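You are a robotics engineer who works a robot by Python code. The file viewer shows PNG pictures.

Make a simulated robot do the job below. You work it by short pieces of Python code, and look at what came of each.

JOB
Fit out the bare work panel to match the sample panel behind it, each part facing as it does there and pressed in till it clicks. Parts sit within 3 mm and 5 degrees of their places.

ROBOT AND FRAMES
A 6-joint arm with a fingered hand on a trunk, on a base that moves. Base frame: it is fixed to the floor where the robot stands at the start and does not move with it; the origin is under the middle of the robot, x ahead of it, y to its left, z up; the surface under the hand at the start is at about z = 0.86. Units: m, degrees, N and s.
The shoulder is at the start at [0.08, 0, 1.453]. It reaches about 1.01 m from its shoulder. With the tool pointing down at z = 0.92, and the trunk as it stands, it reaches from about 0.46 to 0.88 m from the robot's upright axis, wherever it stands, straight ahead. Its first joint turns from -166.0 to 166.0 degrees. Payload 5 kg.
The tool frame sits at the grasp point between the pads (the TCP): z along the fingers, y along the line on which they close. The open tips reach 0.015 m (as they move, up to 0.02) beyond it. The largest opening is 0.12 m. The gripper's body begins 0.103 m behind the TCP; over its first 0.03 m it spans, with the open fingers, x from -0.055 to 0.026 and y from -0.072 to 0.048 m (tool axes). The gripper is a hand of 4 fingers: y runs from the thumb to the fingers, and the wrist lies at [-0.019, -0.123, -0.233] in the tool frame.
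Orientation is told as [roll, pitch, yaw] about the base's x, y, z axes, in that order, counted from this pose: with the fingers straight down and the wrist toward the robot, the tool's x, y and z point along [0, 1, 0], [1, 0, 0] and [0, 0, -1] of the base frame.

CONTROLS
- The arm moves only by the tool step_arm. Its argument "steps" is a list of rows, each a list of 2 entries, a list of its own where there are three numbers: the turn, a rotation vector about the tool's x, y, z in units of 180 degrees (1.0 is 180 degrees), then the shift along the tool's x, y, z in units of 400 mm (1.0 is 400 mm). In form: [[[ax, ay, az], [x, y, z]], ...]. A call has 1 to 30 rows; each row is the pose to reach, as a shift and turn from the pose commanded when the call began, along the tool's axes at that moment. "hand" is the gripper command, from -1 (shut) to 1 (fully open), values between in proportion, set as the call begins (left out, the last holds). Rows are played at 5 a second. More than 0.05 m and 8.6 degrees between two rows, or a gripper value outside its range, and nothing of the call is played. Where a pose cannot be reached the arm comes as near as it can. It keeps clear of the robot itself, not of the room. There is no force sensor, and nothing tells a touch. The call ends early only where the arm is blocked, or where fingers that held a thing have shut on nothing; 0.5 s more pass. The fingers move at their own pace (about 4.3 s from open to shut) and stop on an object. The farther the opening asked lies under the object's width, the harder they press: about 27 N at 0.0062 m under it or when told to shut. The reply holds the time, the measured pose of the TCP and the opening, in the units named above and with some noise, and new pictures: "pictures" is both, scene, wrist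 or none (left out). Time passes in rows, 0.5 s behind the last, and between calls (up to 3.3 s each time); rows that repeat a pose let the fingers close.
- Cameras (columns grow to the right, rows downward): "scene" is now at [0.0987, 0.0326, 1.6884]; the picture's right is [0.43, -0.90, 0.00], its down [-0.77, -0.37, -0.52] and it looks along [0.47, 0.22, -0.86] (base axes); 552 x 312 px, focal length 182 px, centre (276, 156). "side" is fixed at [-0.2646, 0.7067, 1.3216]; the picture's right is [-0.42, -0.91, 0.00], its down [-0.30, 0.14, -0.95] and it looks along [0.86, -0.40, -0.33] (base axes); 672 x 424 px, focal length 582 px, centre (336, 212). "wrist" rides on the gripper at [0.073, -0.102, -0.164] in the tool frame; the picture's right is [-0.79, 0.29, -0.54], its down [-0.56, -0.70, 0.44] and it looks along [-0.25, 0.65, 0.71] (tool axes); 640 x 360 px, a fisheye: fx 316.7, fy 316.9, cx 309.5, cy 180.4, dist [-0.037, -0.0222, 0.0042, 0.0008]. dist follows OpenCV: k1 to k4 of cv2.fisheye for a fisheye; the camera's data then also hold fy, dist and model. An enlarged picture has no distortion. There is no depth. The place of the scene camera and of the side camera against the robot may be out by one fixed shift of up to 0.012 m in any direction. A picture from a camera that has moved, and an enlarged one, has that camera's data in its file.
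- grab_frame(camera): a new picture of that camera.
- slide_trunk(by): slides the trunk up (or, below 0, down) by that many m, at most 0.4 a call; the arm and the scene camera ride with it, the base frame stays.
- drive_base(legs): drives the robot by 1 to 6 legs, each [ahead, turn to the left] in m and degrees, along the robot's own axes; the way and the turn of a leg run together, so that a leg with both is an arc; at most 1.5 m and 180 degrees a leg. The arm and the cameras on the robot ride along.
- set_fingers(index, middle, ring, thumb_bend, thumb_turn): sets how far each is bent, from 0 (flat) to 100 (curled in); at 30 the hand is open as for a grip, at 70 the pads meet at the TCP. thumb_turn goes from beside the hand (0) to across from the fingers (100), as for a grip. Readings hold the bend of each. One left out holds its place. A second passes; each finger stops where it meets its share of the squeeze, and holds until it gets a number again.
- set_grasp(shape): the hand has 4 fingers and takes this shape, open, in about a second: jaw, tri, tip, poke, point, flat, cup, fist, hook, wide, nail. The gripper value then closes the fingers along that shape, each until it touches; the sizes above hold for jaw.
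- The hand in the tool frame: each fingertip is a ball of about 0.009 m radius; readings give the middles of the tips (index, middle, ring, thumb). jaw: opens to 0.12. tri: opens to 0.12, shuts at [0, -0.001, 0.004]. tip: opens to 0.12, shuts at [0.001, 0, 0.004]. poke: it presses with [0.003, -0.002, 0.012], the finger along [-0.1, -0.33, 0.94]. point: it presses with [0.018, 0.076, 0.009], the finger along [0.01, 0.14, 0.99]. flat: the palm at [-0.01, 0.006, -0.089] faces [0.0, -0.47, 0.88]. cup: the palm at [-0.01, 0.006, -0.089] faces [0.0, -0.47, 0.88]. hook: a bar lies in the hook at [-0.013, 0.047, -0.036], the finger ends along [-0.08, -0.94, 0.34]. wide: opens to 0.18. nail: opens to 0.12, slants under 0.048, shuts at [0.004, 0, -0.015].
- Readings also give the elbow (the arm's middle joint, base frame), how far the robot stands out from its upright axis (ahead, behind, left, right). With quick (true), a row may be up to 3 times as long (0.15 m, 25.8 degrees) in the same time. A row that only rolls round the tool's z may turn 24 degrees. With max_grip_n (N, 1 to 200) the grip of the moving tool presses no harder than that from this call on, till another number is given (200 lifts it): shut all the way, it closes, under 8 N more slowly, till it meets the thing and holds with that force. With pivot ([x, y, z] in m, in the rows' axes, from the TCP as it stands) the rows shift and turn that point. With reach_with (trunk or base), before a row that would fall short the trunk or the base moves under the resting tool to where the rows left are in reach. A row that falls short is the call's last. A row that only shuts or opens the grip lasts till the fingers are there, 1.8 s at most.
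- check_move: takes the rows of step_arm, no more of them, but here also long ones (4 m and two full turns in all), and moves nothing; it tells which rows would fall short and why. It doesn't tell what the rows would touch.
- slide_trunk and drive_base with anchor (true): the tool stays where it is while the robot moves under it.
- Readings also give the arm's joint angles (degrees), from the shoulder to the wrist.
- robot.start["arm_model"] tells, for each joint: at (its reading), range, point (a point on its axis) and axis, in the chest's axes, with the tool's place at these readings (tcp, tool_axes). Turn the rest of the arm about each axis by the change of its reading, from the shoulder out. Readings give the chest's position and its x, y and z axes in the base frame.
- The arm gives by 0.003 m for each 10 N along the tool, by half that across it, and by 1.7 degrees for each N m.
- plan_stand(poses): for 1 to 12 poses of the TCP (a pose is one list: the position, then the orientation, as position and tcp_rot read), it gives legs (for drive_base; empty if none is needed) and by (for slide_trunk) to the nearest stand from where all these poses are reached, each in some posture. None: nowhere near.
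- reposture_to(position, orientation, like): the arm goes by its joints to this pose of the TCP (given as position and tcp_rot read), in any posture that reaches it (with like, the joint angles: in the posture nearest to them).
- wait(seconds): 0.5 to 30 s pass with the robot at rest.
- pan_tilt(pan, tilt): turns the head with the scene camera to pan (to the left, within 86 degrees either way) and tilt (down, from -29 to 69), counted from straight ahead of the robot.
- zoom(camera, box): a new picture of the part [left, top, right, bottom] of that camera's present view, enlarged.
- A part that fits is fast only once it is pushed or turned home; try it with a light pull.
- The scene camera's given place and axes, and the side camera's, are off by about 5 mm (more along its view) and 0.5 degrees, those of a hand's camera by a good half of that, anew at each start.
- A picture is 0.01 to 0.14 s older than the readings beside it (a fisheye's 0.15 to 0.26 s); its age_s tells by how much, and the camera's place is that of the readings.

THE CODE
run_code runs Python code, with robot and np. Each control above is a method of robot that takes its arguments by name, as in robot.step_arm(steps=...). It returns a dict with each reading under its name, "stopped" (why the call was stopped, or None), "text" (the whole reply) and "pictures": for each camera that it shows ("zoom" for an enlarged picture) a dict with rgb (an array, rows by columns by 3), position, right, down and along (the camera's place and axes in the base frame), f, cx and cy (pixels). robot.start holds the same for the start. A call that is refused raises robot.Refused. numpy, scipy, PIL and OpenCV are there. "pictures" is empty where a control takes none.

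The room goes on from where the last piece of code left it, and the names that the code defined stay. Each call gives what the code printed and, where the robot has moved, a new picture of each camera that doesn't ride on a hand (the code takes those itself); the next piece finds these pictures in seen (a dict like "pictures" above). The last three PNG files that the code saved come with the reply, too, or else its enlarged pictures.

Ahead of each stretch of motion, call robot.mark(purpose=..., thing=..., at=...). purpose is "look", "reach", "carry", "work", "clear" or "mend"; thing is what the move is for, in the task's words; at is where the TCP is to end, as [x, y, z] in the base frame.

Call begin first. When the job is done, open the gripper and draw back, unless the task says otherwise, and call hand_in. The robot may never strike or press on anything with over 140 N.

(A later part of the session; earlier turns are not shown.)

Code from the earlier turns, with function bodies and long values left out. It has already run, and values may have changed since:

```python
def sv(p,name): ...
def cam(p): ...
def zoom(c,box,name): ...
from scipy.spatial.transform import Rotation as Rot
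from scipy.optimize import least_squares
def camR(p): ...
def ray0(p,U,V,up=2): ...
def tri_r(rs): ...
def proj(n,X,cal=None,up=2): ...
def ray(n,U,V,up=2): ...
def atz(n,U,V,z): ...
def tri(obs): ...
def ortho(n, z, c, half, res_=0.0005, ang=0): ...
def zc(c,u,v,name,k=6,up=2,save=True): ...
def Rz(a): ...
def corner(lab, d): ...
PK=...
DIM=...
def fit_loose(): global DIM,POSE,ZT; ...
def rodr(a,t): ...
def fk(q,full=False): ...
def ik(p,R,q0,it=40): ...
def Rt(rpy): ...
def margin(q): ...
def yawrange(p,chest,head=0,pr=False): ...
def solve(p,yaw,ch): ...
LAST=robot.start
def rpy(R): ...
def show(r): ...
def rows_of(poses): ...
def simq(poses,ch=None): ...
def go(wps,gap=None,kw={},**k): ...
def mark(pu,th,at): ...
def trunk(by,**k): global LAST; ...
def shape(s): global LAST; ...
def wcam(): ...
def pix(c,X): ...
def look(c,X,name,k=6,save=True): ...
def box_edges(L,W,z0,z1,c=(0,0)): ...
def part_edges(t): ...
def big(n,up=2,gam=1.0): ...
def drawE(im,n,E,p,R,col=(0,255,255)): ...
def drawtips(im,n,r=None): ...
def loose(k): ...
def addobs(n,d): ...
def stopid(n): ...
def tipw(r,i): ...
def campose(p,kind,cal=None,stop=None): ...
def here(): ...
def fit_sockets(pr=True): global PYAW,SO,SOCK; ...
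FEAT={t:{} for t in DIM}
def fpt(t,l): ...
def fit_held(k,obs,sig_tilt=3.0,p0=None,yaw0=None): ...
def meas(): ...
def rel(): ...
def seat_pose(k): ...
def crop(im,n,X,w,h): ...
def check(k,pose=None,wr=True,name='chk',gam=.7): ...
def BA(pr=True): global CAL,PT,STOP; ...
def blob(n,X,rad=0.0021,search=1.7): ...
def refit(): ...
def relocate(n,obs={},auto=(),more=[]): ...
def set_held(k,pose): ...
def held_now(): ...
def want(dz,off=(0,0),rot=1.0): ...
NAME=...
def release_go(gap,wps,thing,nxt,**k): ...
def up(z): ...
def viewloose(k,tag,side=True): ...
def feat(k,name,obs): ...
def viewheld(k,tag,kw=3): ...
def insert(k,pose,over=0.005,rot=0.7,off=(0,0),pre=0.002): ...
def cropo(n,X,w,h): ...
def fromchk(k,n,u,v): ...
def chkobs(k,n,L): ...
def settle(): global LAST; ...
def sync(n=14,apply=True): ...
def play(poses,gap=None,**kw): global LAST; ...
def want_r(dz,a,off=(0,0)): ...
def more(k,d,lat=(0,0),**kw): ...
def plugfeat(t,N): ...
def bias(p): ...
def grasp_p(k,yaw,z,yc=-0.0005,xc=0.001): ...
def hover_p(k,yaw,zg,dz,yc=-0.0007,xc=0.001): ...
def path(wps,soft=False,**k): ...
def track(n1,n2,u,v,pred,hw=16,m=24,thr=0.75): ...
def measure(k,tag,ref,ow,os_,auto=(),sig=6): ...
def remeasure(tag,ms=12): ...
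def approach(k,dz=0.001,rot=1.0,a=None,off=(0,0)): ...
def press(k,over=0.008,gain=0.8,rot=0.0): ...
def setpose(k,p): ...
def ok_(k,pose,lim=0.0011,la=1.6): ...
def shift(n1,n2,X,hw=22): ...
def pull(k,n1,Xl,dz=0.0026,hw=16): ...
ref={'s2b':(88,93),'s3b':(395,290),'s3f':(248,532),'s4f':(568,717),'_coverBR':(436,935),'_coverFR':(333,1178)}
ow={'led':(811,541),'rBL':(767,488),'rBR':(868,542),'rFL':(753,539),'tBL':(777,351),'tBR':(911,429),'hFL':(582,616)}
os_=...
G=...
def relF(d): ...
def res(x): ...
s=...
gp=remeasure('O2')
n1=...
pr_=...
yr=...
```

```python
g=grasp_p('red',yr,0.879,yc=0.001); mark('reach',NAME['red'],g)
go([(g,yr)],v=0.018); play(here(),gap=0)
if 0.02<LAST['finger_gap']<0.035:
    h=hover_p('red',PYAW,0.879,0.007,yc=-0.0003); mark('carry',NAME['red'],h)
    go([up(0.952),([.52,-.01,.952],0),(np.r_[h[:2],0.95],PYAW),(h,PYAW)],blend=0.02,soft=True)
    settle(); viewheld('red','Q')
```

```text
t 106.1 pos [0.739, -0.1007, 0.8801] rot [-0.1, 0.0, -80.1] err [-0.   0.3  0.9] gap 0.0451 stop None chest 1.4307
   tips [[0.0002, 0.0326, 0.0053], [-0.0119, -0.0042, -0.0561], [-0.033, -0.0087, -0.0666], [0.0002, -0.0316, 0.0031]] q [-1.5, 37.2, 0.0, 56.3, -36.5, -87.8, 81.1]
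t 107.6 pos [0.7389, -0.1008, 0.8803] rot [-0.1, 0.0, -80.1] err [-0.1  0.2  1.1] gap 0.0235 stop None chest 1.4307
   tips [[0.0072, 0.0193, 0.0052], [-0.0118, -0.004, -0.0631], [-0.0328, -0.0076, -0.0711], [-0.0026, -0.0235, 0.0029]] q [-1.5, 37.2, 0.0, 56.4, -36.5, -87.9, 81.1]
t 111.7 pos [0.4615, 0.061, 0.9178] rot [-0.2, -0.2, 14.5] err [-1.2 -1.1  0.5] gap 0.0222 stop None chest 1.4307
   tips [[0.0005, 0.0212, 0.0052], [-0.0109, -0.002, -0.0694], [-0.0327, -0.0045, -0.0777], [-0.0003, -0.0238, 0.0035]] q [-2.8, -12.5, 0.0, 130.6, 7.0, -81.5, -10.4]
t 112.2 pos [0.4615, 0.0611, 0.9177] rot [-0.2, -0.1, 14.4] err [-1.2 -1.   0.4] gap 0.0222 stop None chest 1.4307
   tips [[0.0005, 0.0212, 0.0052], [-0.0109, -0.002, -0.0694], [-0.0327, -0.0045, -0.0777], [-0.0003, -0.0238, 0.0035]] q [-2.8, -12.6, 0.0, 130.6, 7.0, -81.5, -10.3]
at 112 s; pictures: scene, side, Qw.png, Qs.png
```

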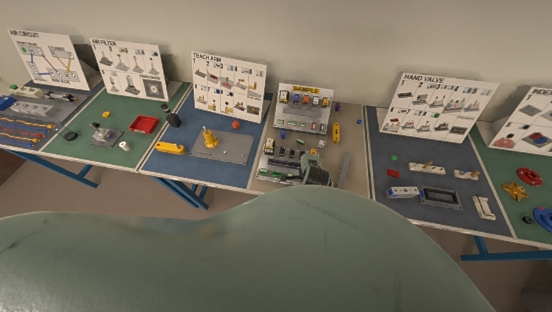

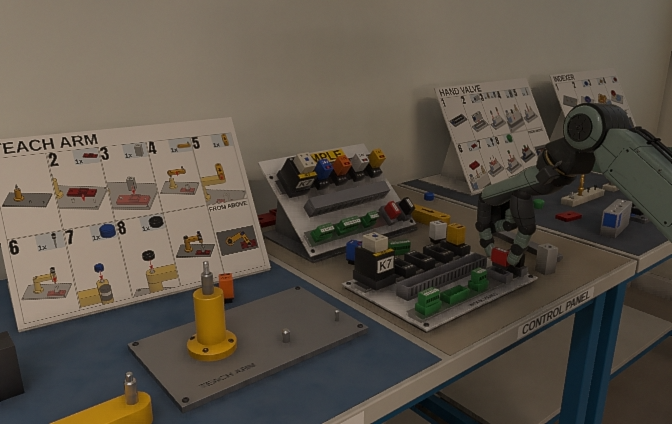

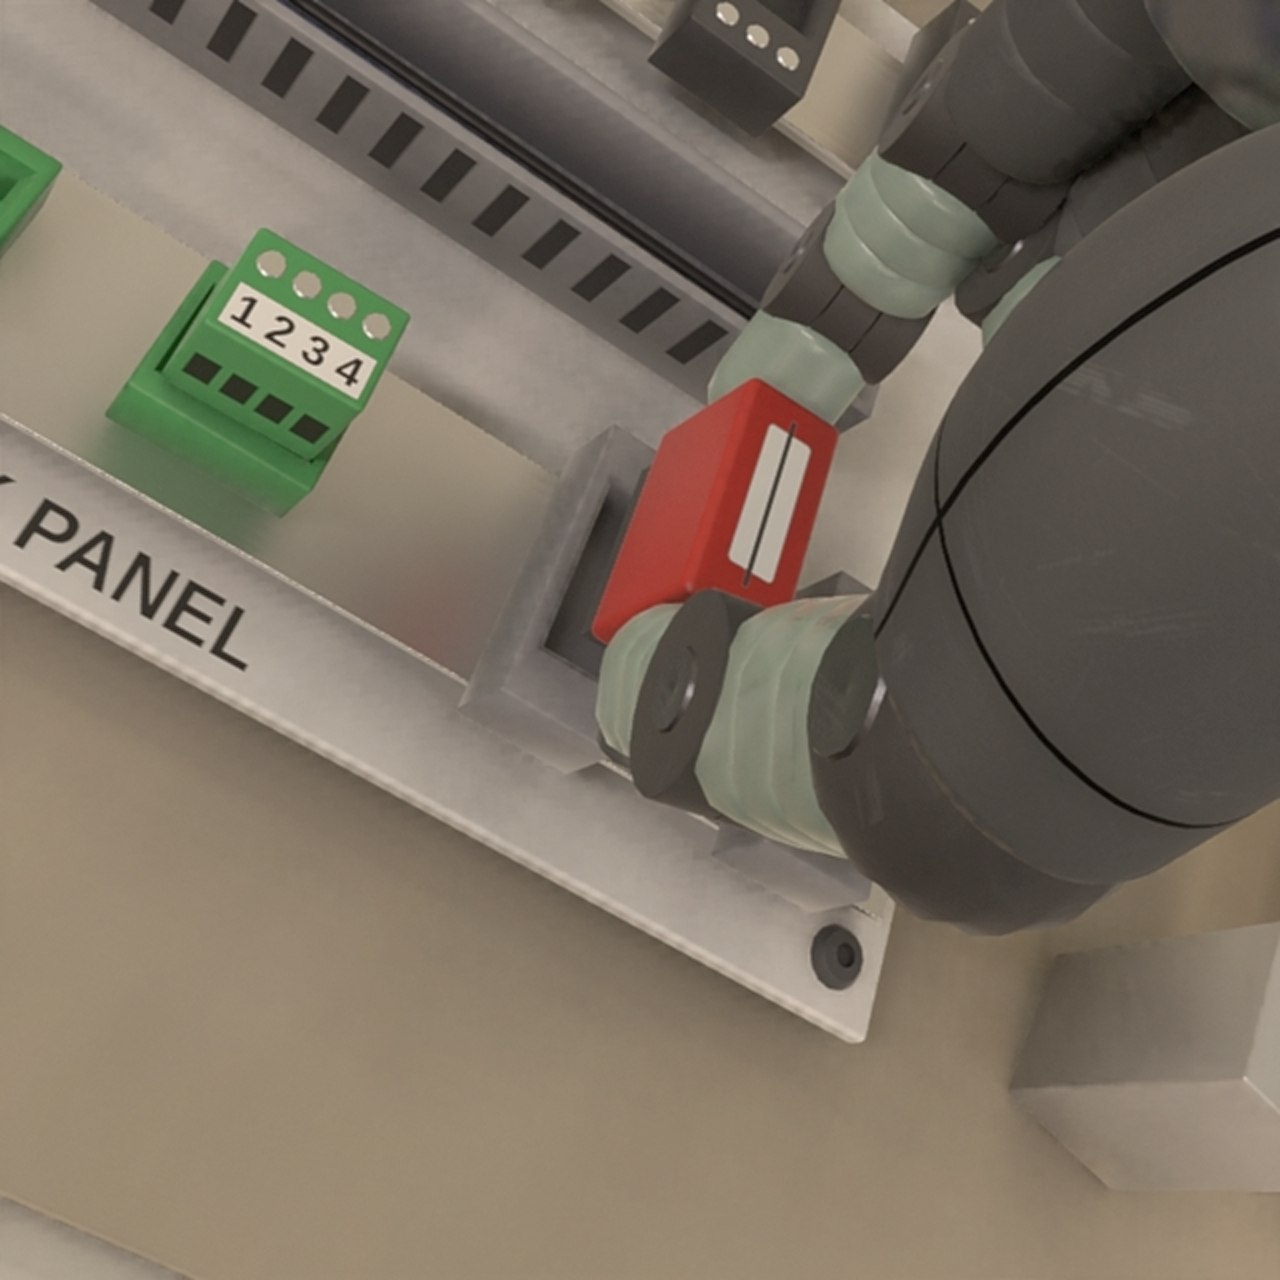

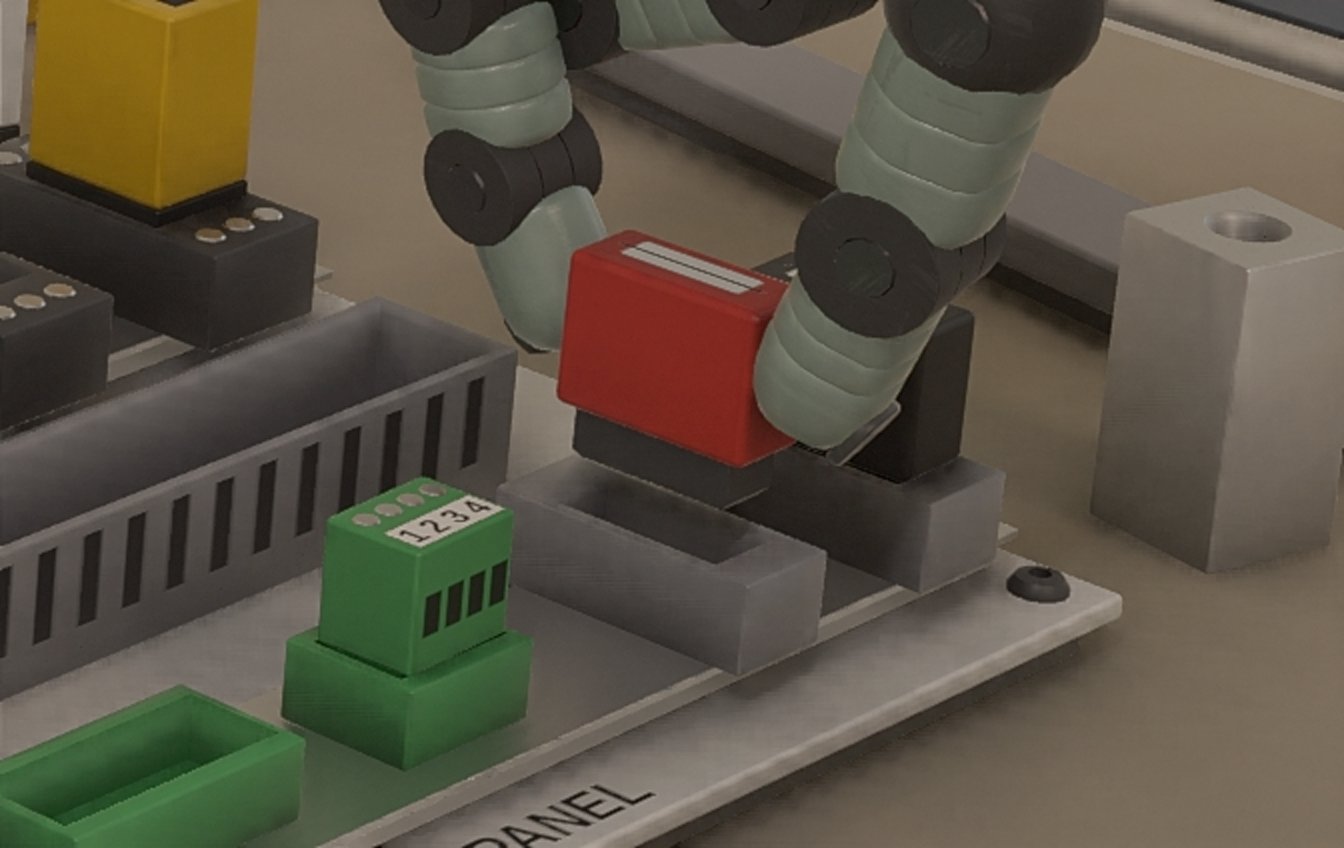

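```python
gp=measure('red','Q',{'s3f':(757,35),'FR':(845,956),'_g8BR':(64,167),'_g4BL':(215,260),'g4d4':(376,325)},
 {'wBL':(772,422),'wBR':(813,446),'wFR':(770,586),'wFL':(727,556),'tBL':(756,377),'tBR':(840,430)},
 {'wBL':(620,251),'wBR':(645,240),'wFR':(765,283),'wFL':(739,294),'fFL':(722,510),'fBL':(573,452),'fFR':(768,488),'tBL':(572,251),'bBL':(556,397),'bFL':(739,467),'tBR':(631,228)})
if ok_('red',gp,0.004,6):
    approach('red',rot=0.9); gp=remeasure('Q2')
    if ok_('red',gp): n1=press('red')
```

```text
reloc Qw ['s3f', 'FR', '_g8BR', '_g4BL', 'g4d4'] [-0.3   0.23  1.82] [-0.4  0.1  0.3 -0.6  1.  -1.  -0.1 -0.8 -0.4  1.5]
red foot vs socket (back,left,up) mm [-0.44 -0.18  7.78] rot [0.75 0.32 0.28] sd [0.21 0.32 0.14 0.49 0.32 0.38]
   res [ 1 -1 -1  1 -1  0 -1  3  3 -2  1  0 -2  0  0  1  1  0  0  0  1 -2  0 -1  1  1 -1 -1  1  2  0  0 -2  0]
to (array([0.4629, 0.0626, 0.9106]), array([-0.6726, -0.293 , 14.1654]))
t 113.2 pos [0.4612, 0.0626, 0.911] rot [-0.7, -0.1, 14.3] err [-1.7 -0.   0.4] gap 0.0222 stop None chest 1.4307
   tips [[0.0005, 0.0212, 0.0052], [-0.0109, -0.002, -0.0694], [-0.0327, -0.0045, -0.0777], [-0.0002, -0.0229, 0.0025]] q [-3.4, -13.1, 0.0, 129.8, 6.3, -80.0, -10.2]
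t 113.7 pos [0.4613, 0.0625, 0.9112] rot [-0.7, -0.1, 14.3] err [-1.6 -0.1  0.6] gap 0.0222 stop None chest 1.4307
   tips [[0.0005, 0.0212, 0.0052], [-0.0109, -0.002, -0.0694], [-0.0327, -0.0045, -0.0777], [-0.0003, -0.0237, 0.0024]] q [-3.3, -13.1, 0.0, 129.8, 6.3, -80.0, -10.2]
reloc Q2w ['FR', '_g4BL', 'g4d4'] [-0.15  1.29  1.56] [-0.  -0.6  0.1 -1.  -0.   1.3]
['w:wBL', 'w:wBR', 'w:wFR', 'w:wFL', 'w:tBL', 'w:tBR', 's:wBL', 's:wBR', 's:wFR', 's:wFL', 's:tBL', 's:bBL', 's:bFL', 's:tBR']
red foot vs socket (back,left,up) mm [-0.69  0.31  0.95] rot [0.16 0.66 0.41] sd [0.24 0.4  0.14 0.68 0.37 0.42]
   res [ 1 -1 -1  2 -1  0 -1  3  4 -2  1 -1 -2  0  0  0  1  0  0  0  0 -1  1  1  0  0 -1  0]
t 115.3 pos [0.4635, 0.0633, 0.9016] rot [-0.6, -0.6, 14.3] err [0.  0.8 7.7] gap 0.0229 stop None chest 1.4296
   tips [[0.0006, 0.0196, 0.0049], [-0.0109, -0.002, -0.0694], [-0.0327, -0.0045, -0.0777], [0.0001, -0.0242, 0.0032]] q [-3.3, -13.5, 0.0, 128.3, 6.4, -77.8, -10.5]
[1.0, 0.0, 0.0008]
at 115 s; pictures: scene, side, chk.png
```

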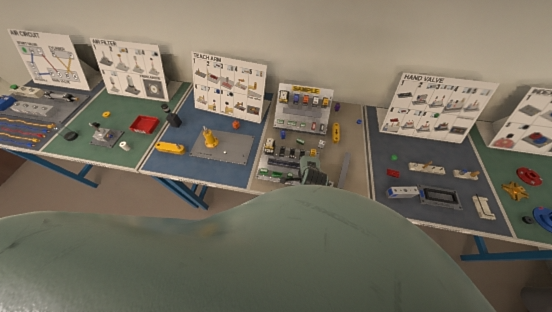

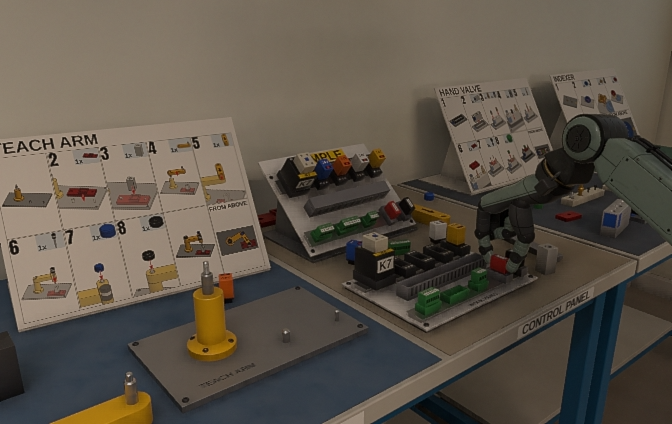

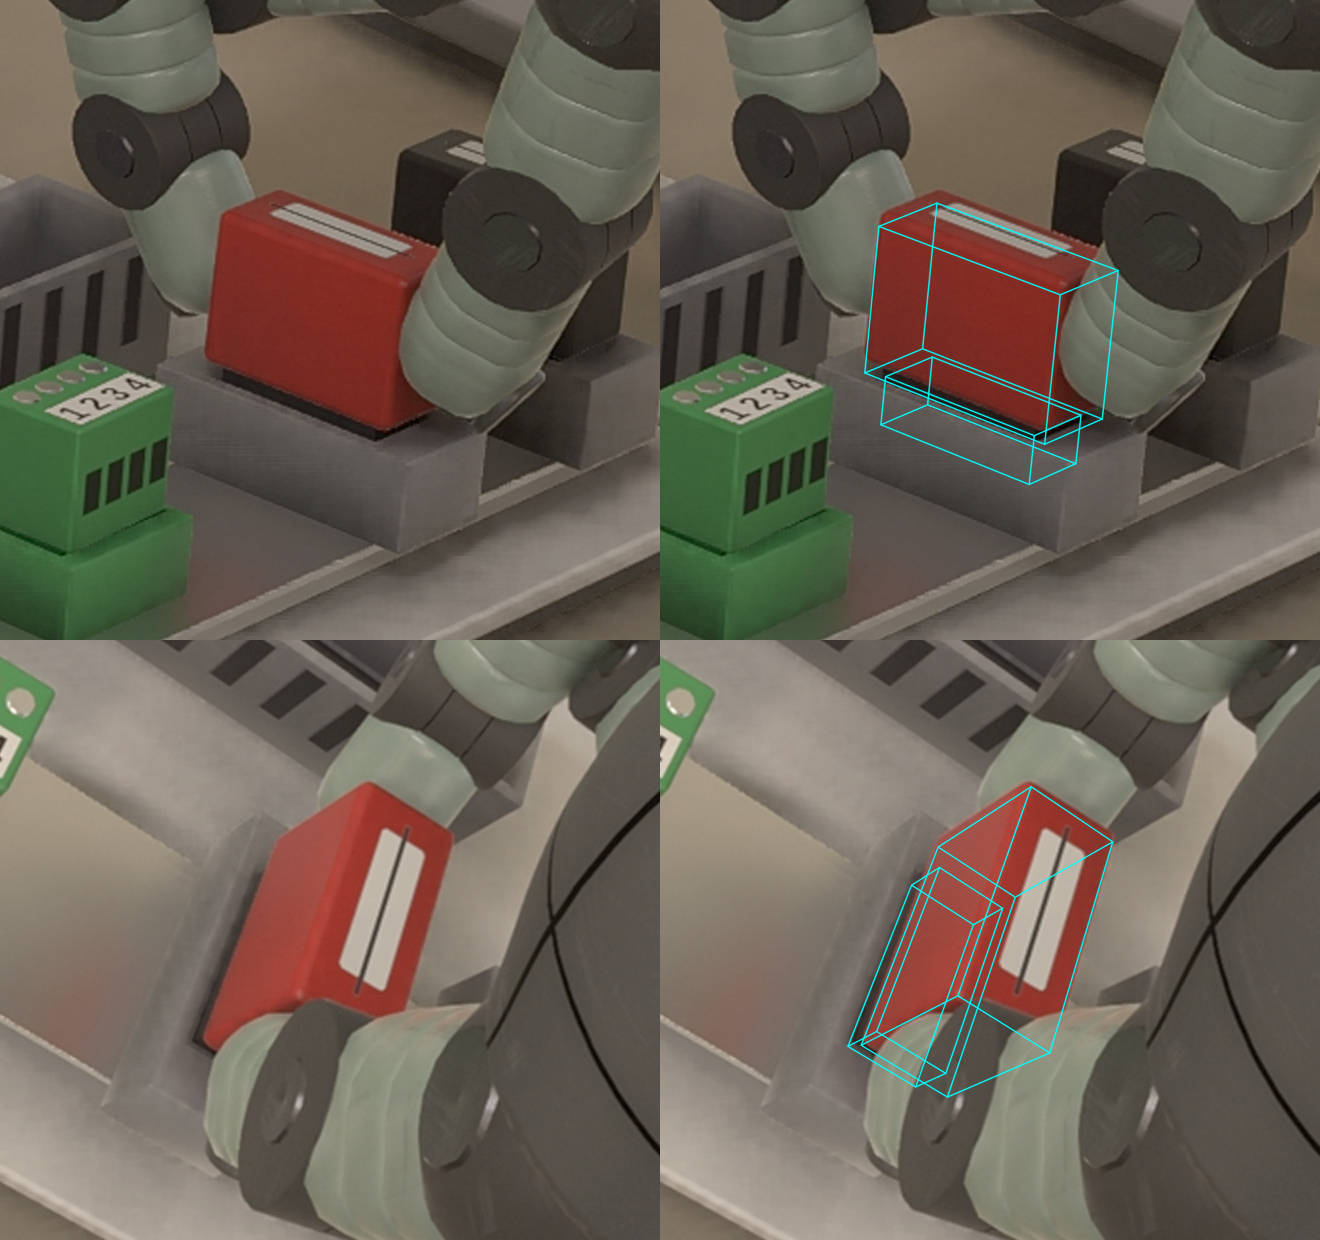

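```python
n1=more('red',0.003)
```

```text
t 115.9 pos [0.4635, 0.0632, 0.9013] rot [-0.6, -0.6, 14.3] err [ 0.   0.7 10.4] gap 0.0229 stop None chest 1.4299
   tips [[0.0006, 0.0196, 0.0049], [-0.0109, -0.002, -0.0694], [-0.0327, -0.0045, -0.0777], [0.0001, -0.0242, 0.0032]] q [-3.3, -13.5, 0.0, 128.1, 6.4, -77.6, -10.5]
[1.0, 0.0, 0.0017]
at 116 s; pictures: scene, side, chk.png
```

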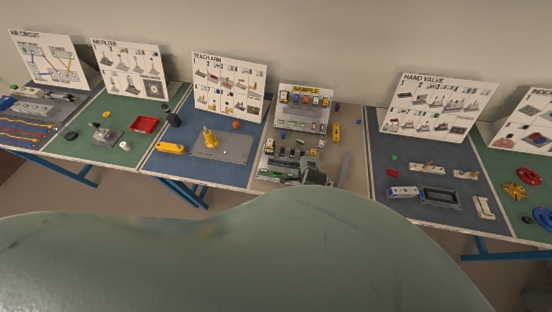

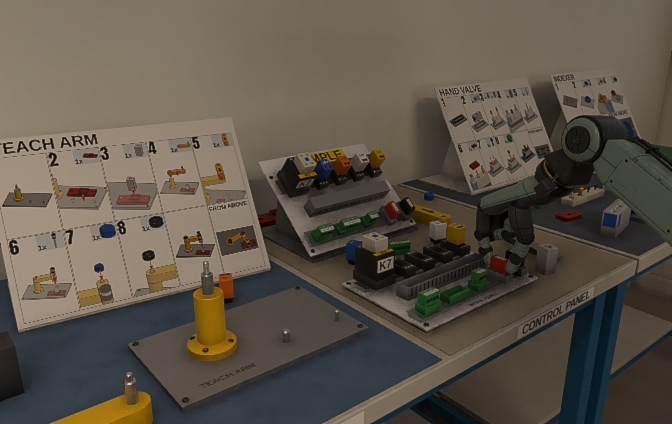

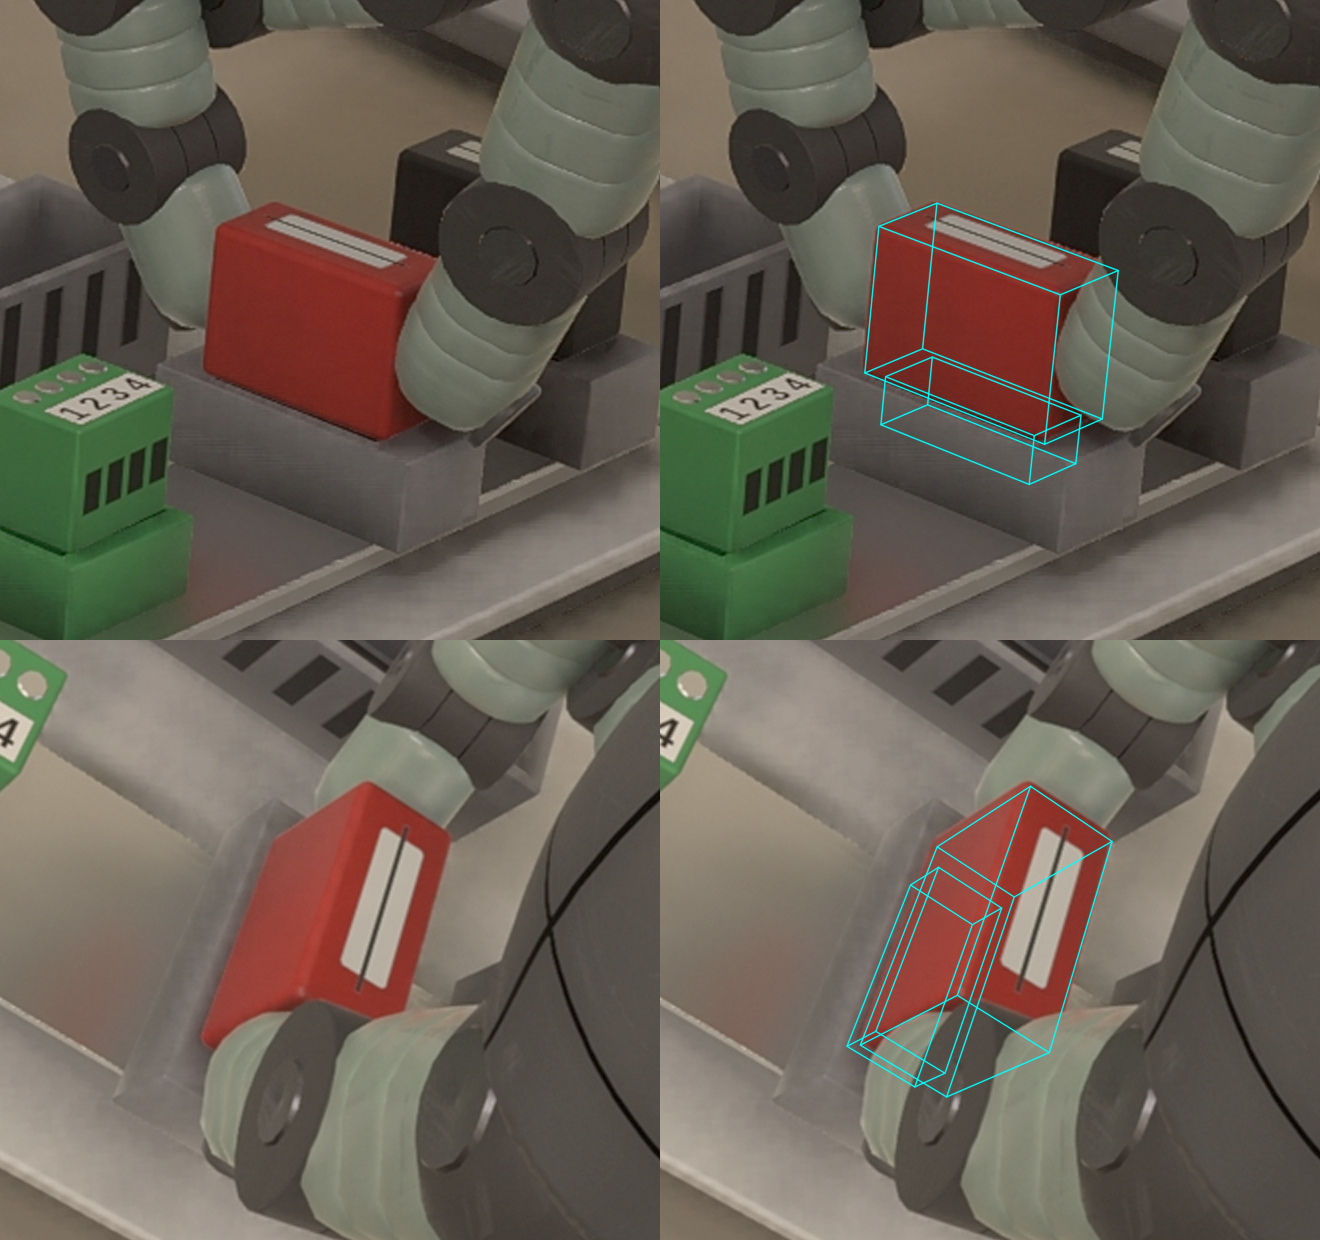

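```python
if pull('red',n1,[.008,0,.0315],dz=0.002,hw=14):
    y8=POSE['g8'][2]; g=grasp_p('g8',y8,0.875,yc=-0.0007)
    release_go(0.041,[up(0.955),(np.r_[g[:2],.955],y8),(np.r_[g[:2],.925],y8)],'red','g8',blend=0.02,soft=True)
    viewloose('g8','R')
```

```text
t 117.1 pos [0.4623, 0.0627, 0.9025] rot [-0.6, -0.1, 14.3] err [-1.2  0.2 -1.4] gap 0.0228 stop None chest 1.4296
   tips [[0.0006, 0.0213, 0.005], [-0.0109, -0.002, -0.0694], [-0.0327, -0.0045, -0.0777], [0.0001, -0.0242, 0.0032]] q [-3.3, -13.3, 0.0, 128.7, 6.3, -78.7, -10.4]
chest tilt [1.0, 0.0, -0.0003]
  moved right 0.00 up -0.00 mm (match 1.00)
t 118.6 pos [0.4629, 0.0633, 0.905] rot [-0.6, -0.2, 14.3] err [-0.6  0.8  1.1] gap 0.0431 stop None chest 1.4298
   tips [[0.0008, 0.0303, 0.0052], [-0.011, -0.0028, -0.0587], [-0.0327, -0.0083, -0.067], [0.0004, -0.0308, 0.0031]] q [-3.3, -13.3, 0.0, 128.8, 6.4, -78.8, -10.4]
t 120.9 pos [0.6631, 0.1449, 0.9251] rot [-0.3, 0.1, -5.7] err [ 0.5 -1.1  0.1] gap 0.0431 stop None chest 1.4298
   tips [[0.0008, 0.0303, 0.0052], [-0.011, -0.0033, -0.0558], [-0.033, -0.0091, -0.0656], [0.0004, -0.0308, 0.0031]] q [-16.9, 16.7, 0.0, 97.9, -13.7, -80.2, 20.7]
at 121 s; pictures: scene, side, chk.png, v.png
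```

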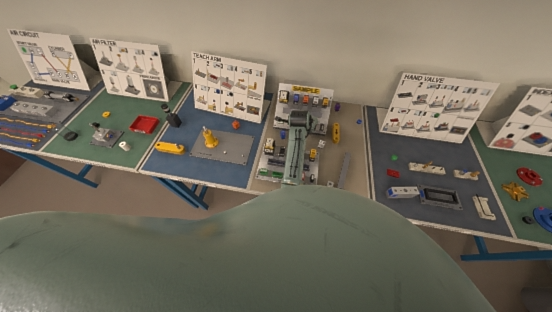

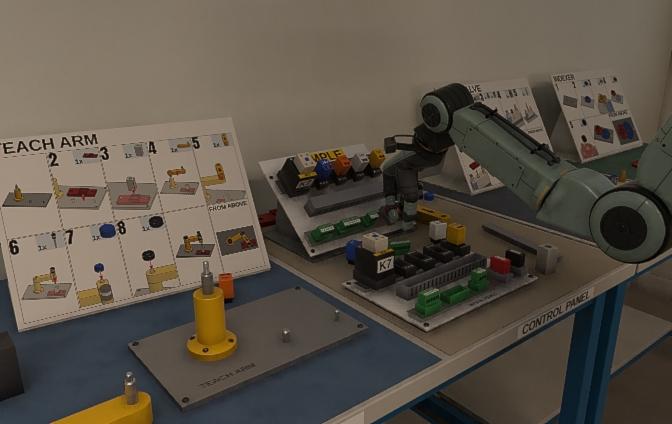

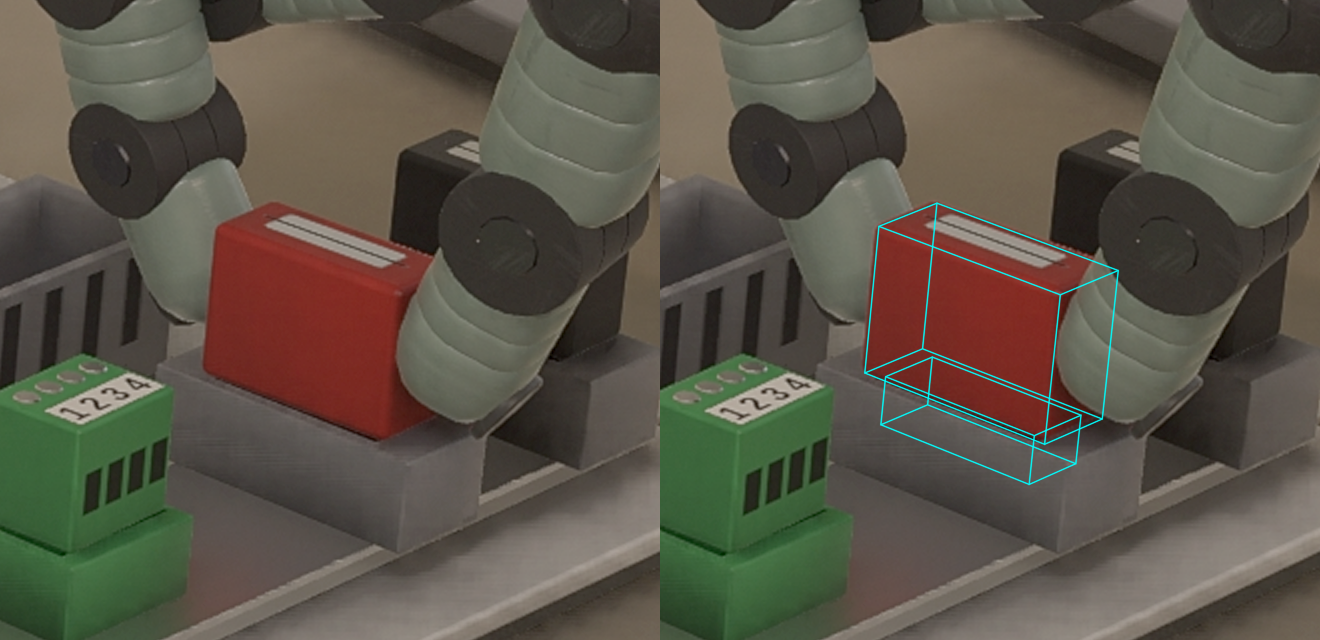

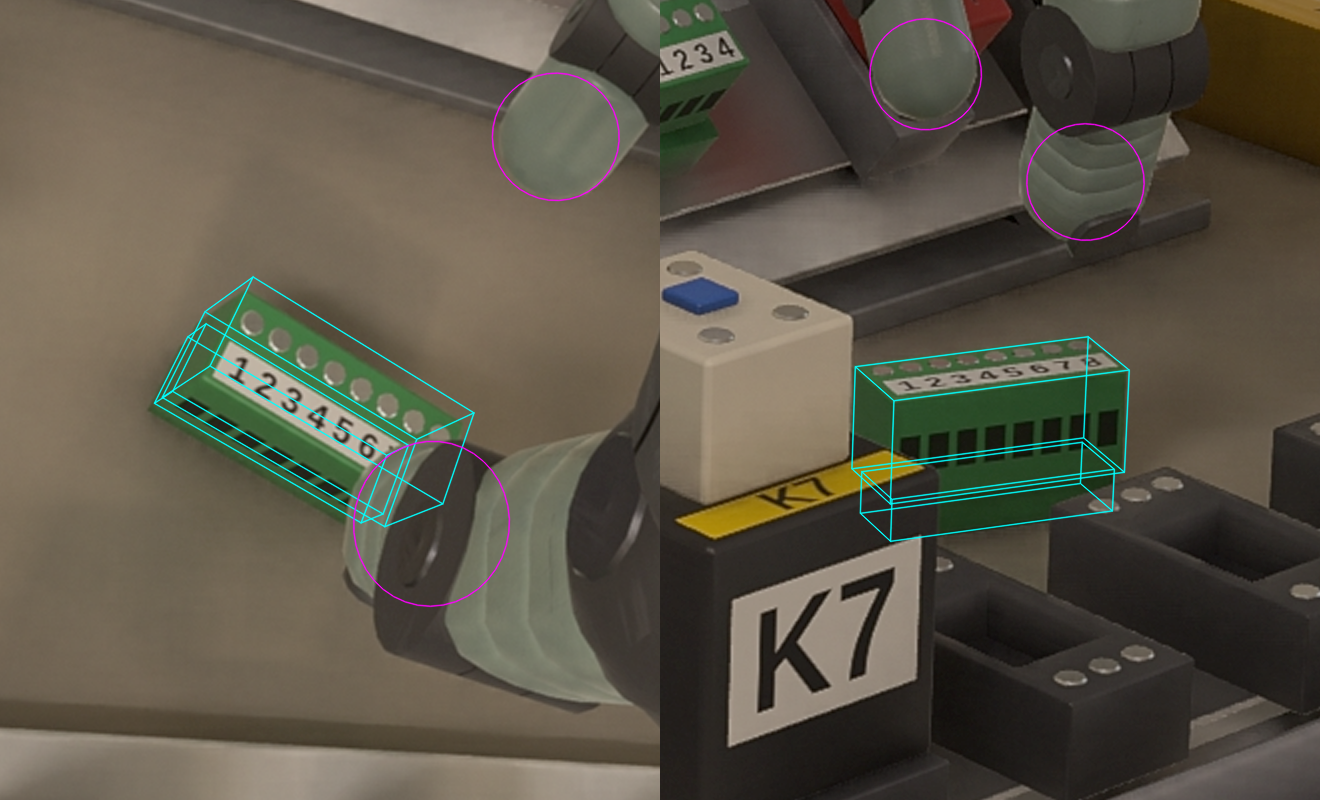

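```python
g=grasp_p('g8',y8,0.8752,yc=0); mark('reach',NAME['g8'],g)
go([(g,y8)],v=0.018,gap=0.03); play(here(),gap=0)
if 0.007<LAST['finger_gap']<0.018:
    h=hover_p('g8',PYAW,0.8752,0.006,yc=-0.0003); mark('carry',NAME['g8'],h)
    go([up(0.935),(np.r_[h[:2],0.935],PYAW),(h,PYAW)],blend=0.025,soft=True)
    settle(); viewheld('g8','S')
```

```text
t 122.4 pos [0.6616, 0.1459, 0.8757] rot [-0.3, 0.0, -5.7] err [-0.3 -0.1  0.3] gap 0.03 stop None chest 1.4298
   tips [[0.0006, 0.0222, 0.0054], [-0.011, -0.004, -0.055], [-0.033, -0.0091, -0.0656], [-0.0003, -0.0254, 0.0037]] q [-17.0, 14.8, 0.0, 92.1, -14.2, -72.7, 22.7]
t 124.1 pos [0.6617, 0.146, 0.8754] rot [-0.3, 0.0, -5.7] err [-0.2 -0.   0. ] gap 0.0137 stop None chest 1.4298
   tips [[0.0019, 0.016, 0.0034], [-0.0104, -0.0054, -0.0632], [-0.0333, -0.0079, -0.072], [0.0, -0.013, 0.0026]] q [-17.0, 14.8, 0.0, 92.1, -14.2, -72.7, 22.7]
t 126.4 pos [0.4346, 0.1767, 0.9112] rot [0.1, 0.1, 14.3] err [0.6 1.1 0.8] gap 0.0137 stop None chest 1.4298
   tips [[0.0019, 0.016, 0.0034], [-0.011, -0.0023, -0.0688], [-0.0323, -0.0048, -0.0782], [0.0, -0.013, 0.0026]] q [-27.8, -12.3, 0.0, 129.3, -8.2, -80.9, 12.2]
t 126.9 pos [0.4344, 0.1766, 0.9112] rot [0.0, 0.2, 14.1] err [0.4 1.  0.8] gap 0.0137 stop None chest 1.4298
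   tips [[0.0019, 0.016, 0.0034], [-0.011, -0.0023, -0.0688], [-0.0323, -0.0048, -0.0782], [0.0, -0.013, 0.0026]] q [-27.8, -12.3, 0.0, 129.3, -8.2, -81.0, 12.2]
at 127 s; pictures: scene, side, Sw.png, Ss.png
```

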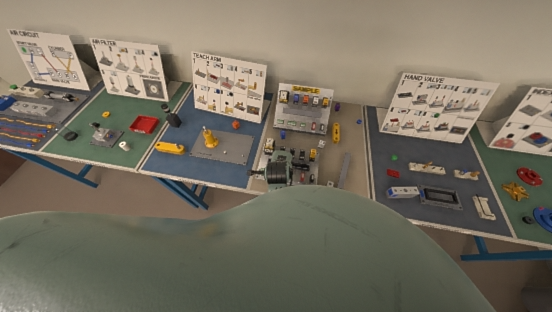

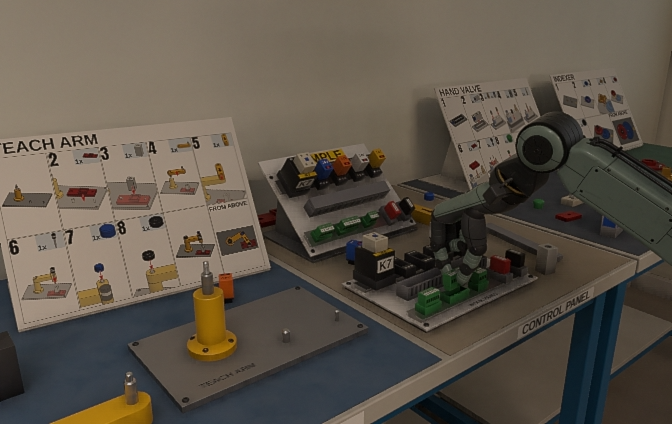

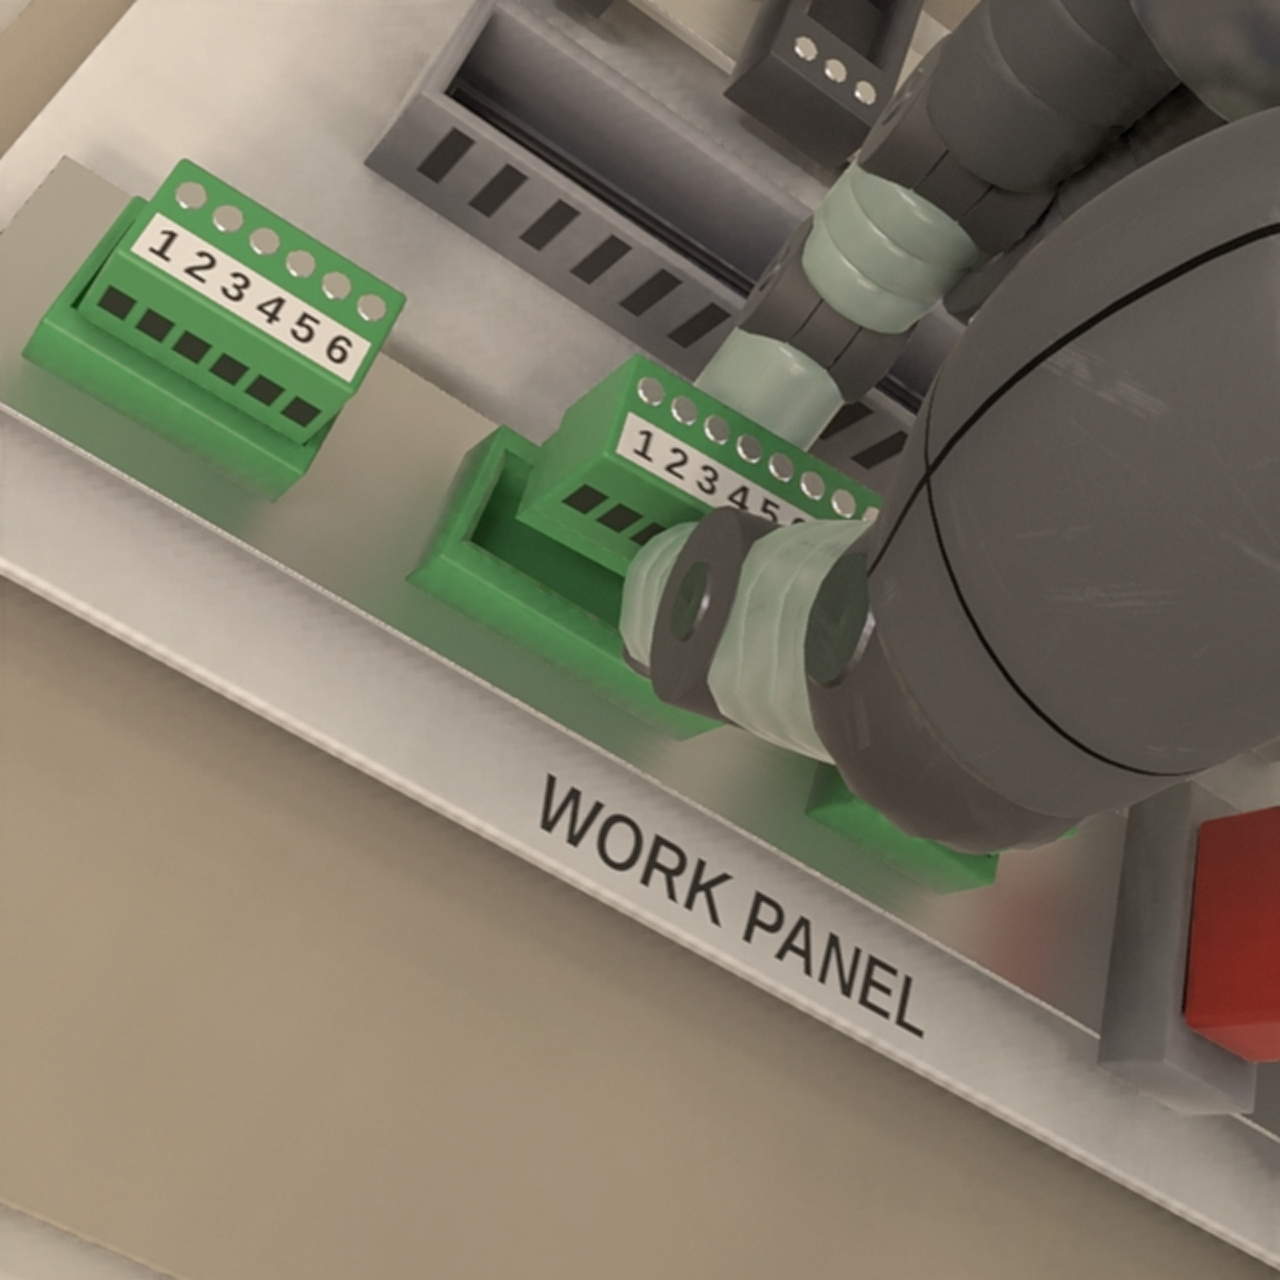

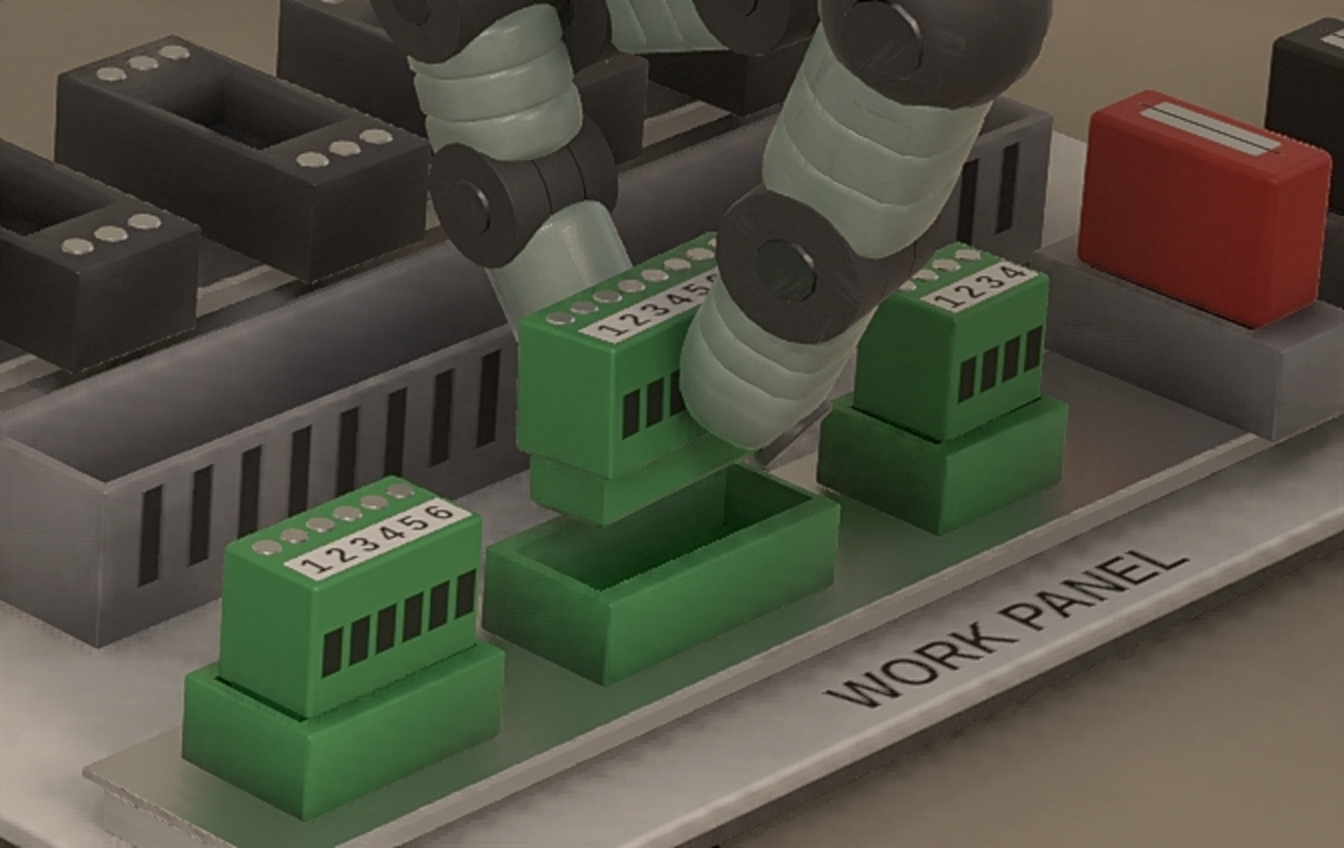

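```python
zz=PT['g4d4'][2]
for nm,uv in(('d1',(266,548)),('d6',(399,491))):
    PT['g6'+nm]=atz('Ss',uv[0]+.5,uv[1]+.5,zz); print(Rz(PYAW).T@(PT['g6'+nm]-seat_pose('g6')[0])*1000,FEAT['g6'][nm]*1000)
gp=measure('g8','S',{'s1f':(835,70),'g6d1':(191,195),'g6d6':(372,307),'_g8BL':(503,425),'_g6BL':(136,196),'_g6FR':(304,475),'_coverFL':(421,94)},
 {'d1':(651,391),'d2':(684,410),'d3':(717,429),'d4':(749,447),'d5':(781,466),'d6':(812,484),'d7':(843,502),'lBL':(631,411),'lFL':(615,452),'tBL':(637,354),'fFL':(516,518)},
 {'d1':(560,318),'d2':(584,307),'d3':(607,297),'d4':(630,286),'d5':(653,275),'d6':(676,265),'d7':(699,254),'lBL':(578,332),'lFL':(613,346),'tBL':(520,318),'bBL':(517,449),'bFL':(610,479),'fBL':(530,501),'fFL':(602,526)})
```

```text
[ 3.1552 12.9504 26.7519] [ 3.75 12.7  26.2 ]
[  3.5807 -12.6452  26.7519] [  3.75 -12.7   26.2 ]
reloc Sw ['s1f', 'g6d1', 'g6d6', '_g8BL', '_g6BL', '_g6FR', '_coverFL'] [-0.99  1.16  0.47] [-0.5  0.7 -1.2  0.8 -0.4  0.1  1.5 -0.9  1.6 -0.2  0.4 -0.6  0.8 -1.2]
g8 foot vs socket (back,left,up) mm [ 2.39 -1.04  7.11] rot [0.12 2.79 3.29] sd [0.18 0.14 0.12 0.28 0.37 0.26]
   res [ 1 -1  1  0  1  0  1  0  0  0  0  0  0  0 -3  1  0  0 -1 -1  0  1  0  0  0  0  0  0  0  0  0  1  0  0  0  1 -1  1  1 -1 -1  2 -1 -3  1  1 -1 -2  2  0]
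at 127 s; pictures: none, as the robot has not moved
```

```python
w=want(-0.0075-0.012,rot=0.9); c=robot.check_move(steps=rows_of([(w[0],Rt(w[1]))])); print(w,c['text'])
if 'every row is in reach' in c:
    approach('g8',rot=0.9); gp=remeasure('S2')
    if ok_('g8',gp,la=0.9): n1=press('g8',over=0.009)
```

```text
(array([0.4305, 0.1759, 0.8837]), array([-0.0428, -2.5152, 11.4596])) every row is in reach
fingertips at the last pose, as now bent (base frame): [[0.446, 0.181, 0.881], [0.426, 0.164, 0.953], [0.428, 0.142, 0.962], [0.418, 0.173, 0.88]]
to (array([0.4305, 0.1759, 0.9042]), array([-0.0428, -2.5152, 11.4596]))
t 127.9 pos [0.4305, 0.1767, 0.9052] rot [0.2, -2.6, 11.4] err [0.  0.8 1. ] gap 0.0138 stop None chest 1.4298
   tips [[0.0019, 0.016, 0.0034], [-0.011, -0.0023, -0.0688], [-0.0323, -0.0048, -0.0782], [0.0, -0.013, 0.0026]] q [-30.1, -14.8, 0.0, 129.2, -11.9, -76.7, 17.5]
t 128.4 pos [0.4305, 0.1767, 0.9053] rot [0.2, -2.6, 11.4] err [0.  0.8 1.1] gap 0.0136 stop None chest 1.4298
   tips [[0.0019, 0.016, 0.0034], [-0.011, -0.0023, -0.0688], [-0.0323, -0.0048, -0.0782], [0.0009, -0.0123, 0.0032]] q [-30.0, -14.8, 0.0, 129.3, -11.9, -76.8, 17.4]
reloc S2w ['s1f', 'g6d1', 'g6d6', '_g8BL', '_g6BL', '_g6FR', '_coverFL'] [0.59 1.37 2.19] [-0.7  1.1 -1.2  0.7 -0.3  0.   1.7 -1.2  0.9 -0.5  1.1 -0.8  1.5 -0.4]
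['w:d1', 'w:d2', 'w:d3', 'w:d4', 'w:d5', 'w:d6', 'w:d7', 'w:lBL', 'w:lFL', 'w:fFL', 's:d1', 's:d4', 's:d5', 's:d6', 's:lBL', 's:lFL', 's:fFL']
g8 foot vs socket (back,left,up) mm [0.37 0.5  1.23] rot [ 0.71 -0.49 -0.5 ] sd [0.24 0.17 0.16 0.34 0.47 0.3 ]
   res [ 1  0  1  0  1  0  1  1  0 -1  0  0  0  0 -3  1 -1  1 -1 -1  0 -1  0  0  0  1  0  0 -1  0  0  0  2 -1]
t 130.1 pos [0.4298, 0.1761, 0.8957] rot [0.4, -3.2, 11.5] err [-0.5  0.6  9.3] gap 0.0145 stop None chest 1.4319
   tips [[0.0019, 0.016, 0.0034], [-0.011, -0.0023, -0.0688], [-0.0323, -0.0048, -0.0782], [-0.0003, -0.0122, 0.0016]] q [-30.1, -15.6, 0.0, 127.8, -12.1, -74.0, 18.1]
[1.0, 0.0, 0.0013]
at 130 s; pictures: scene, side, chk.png
```

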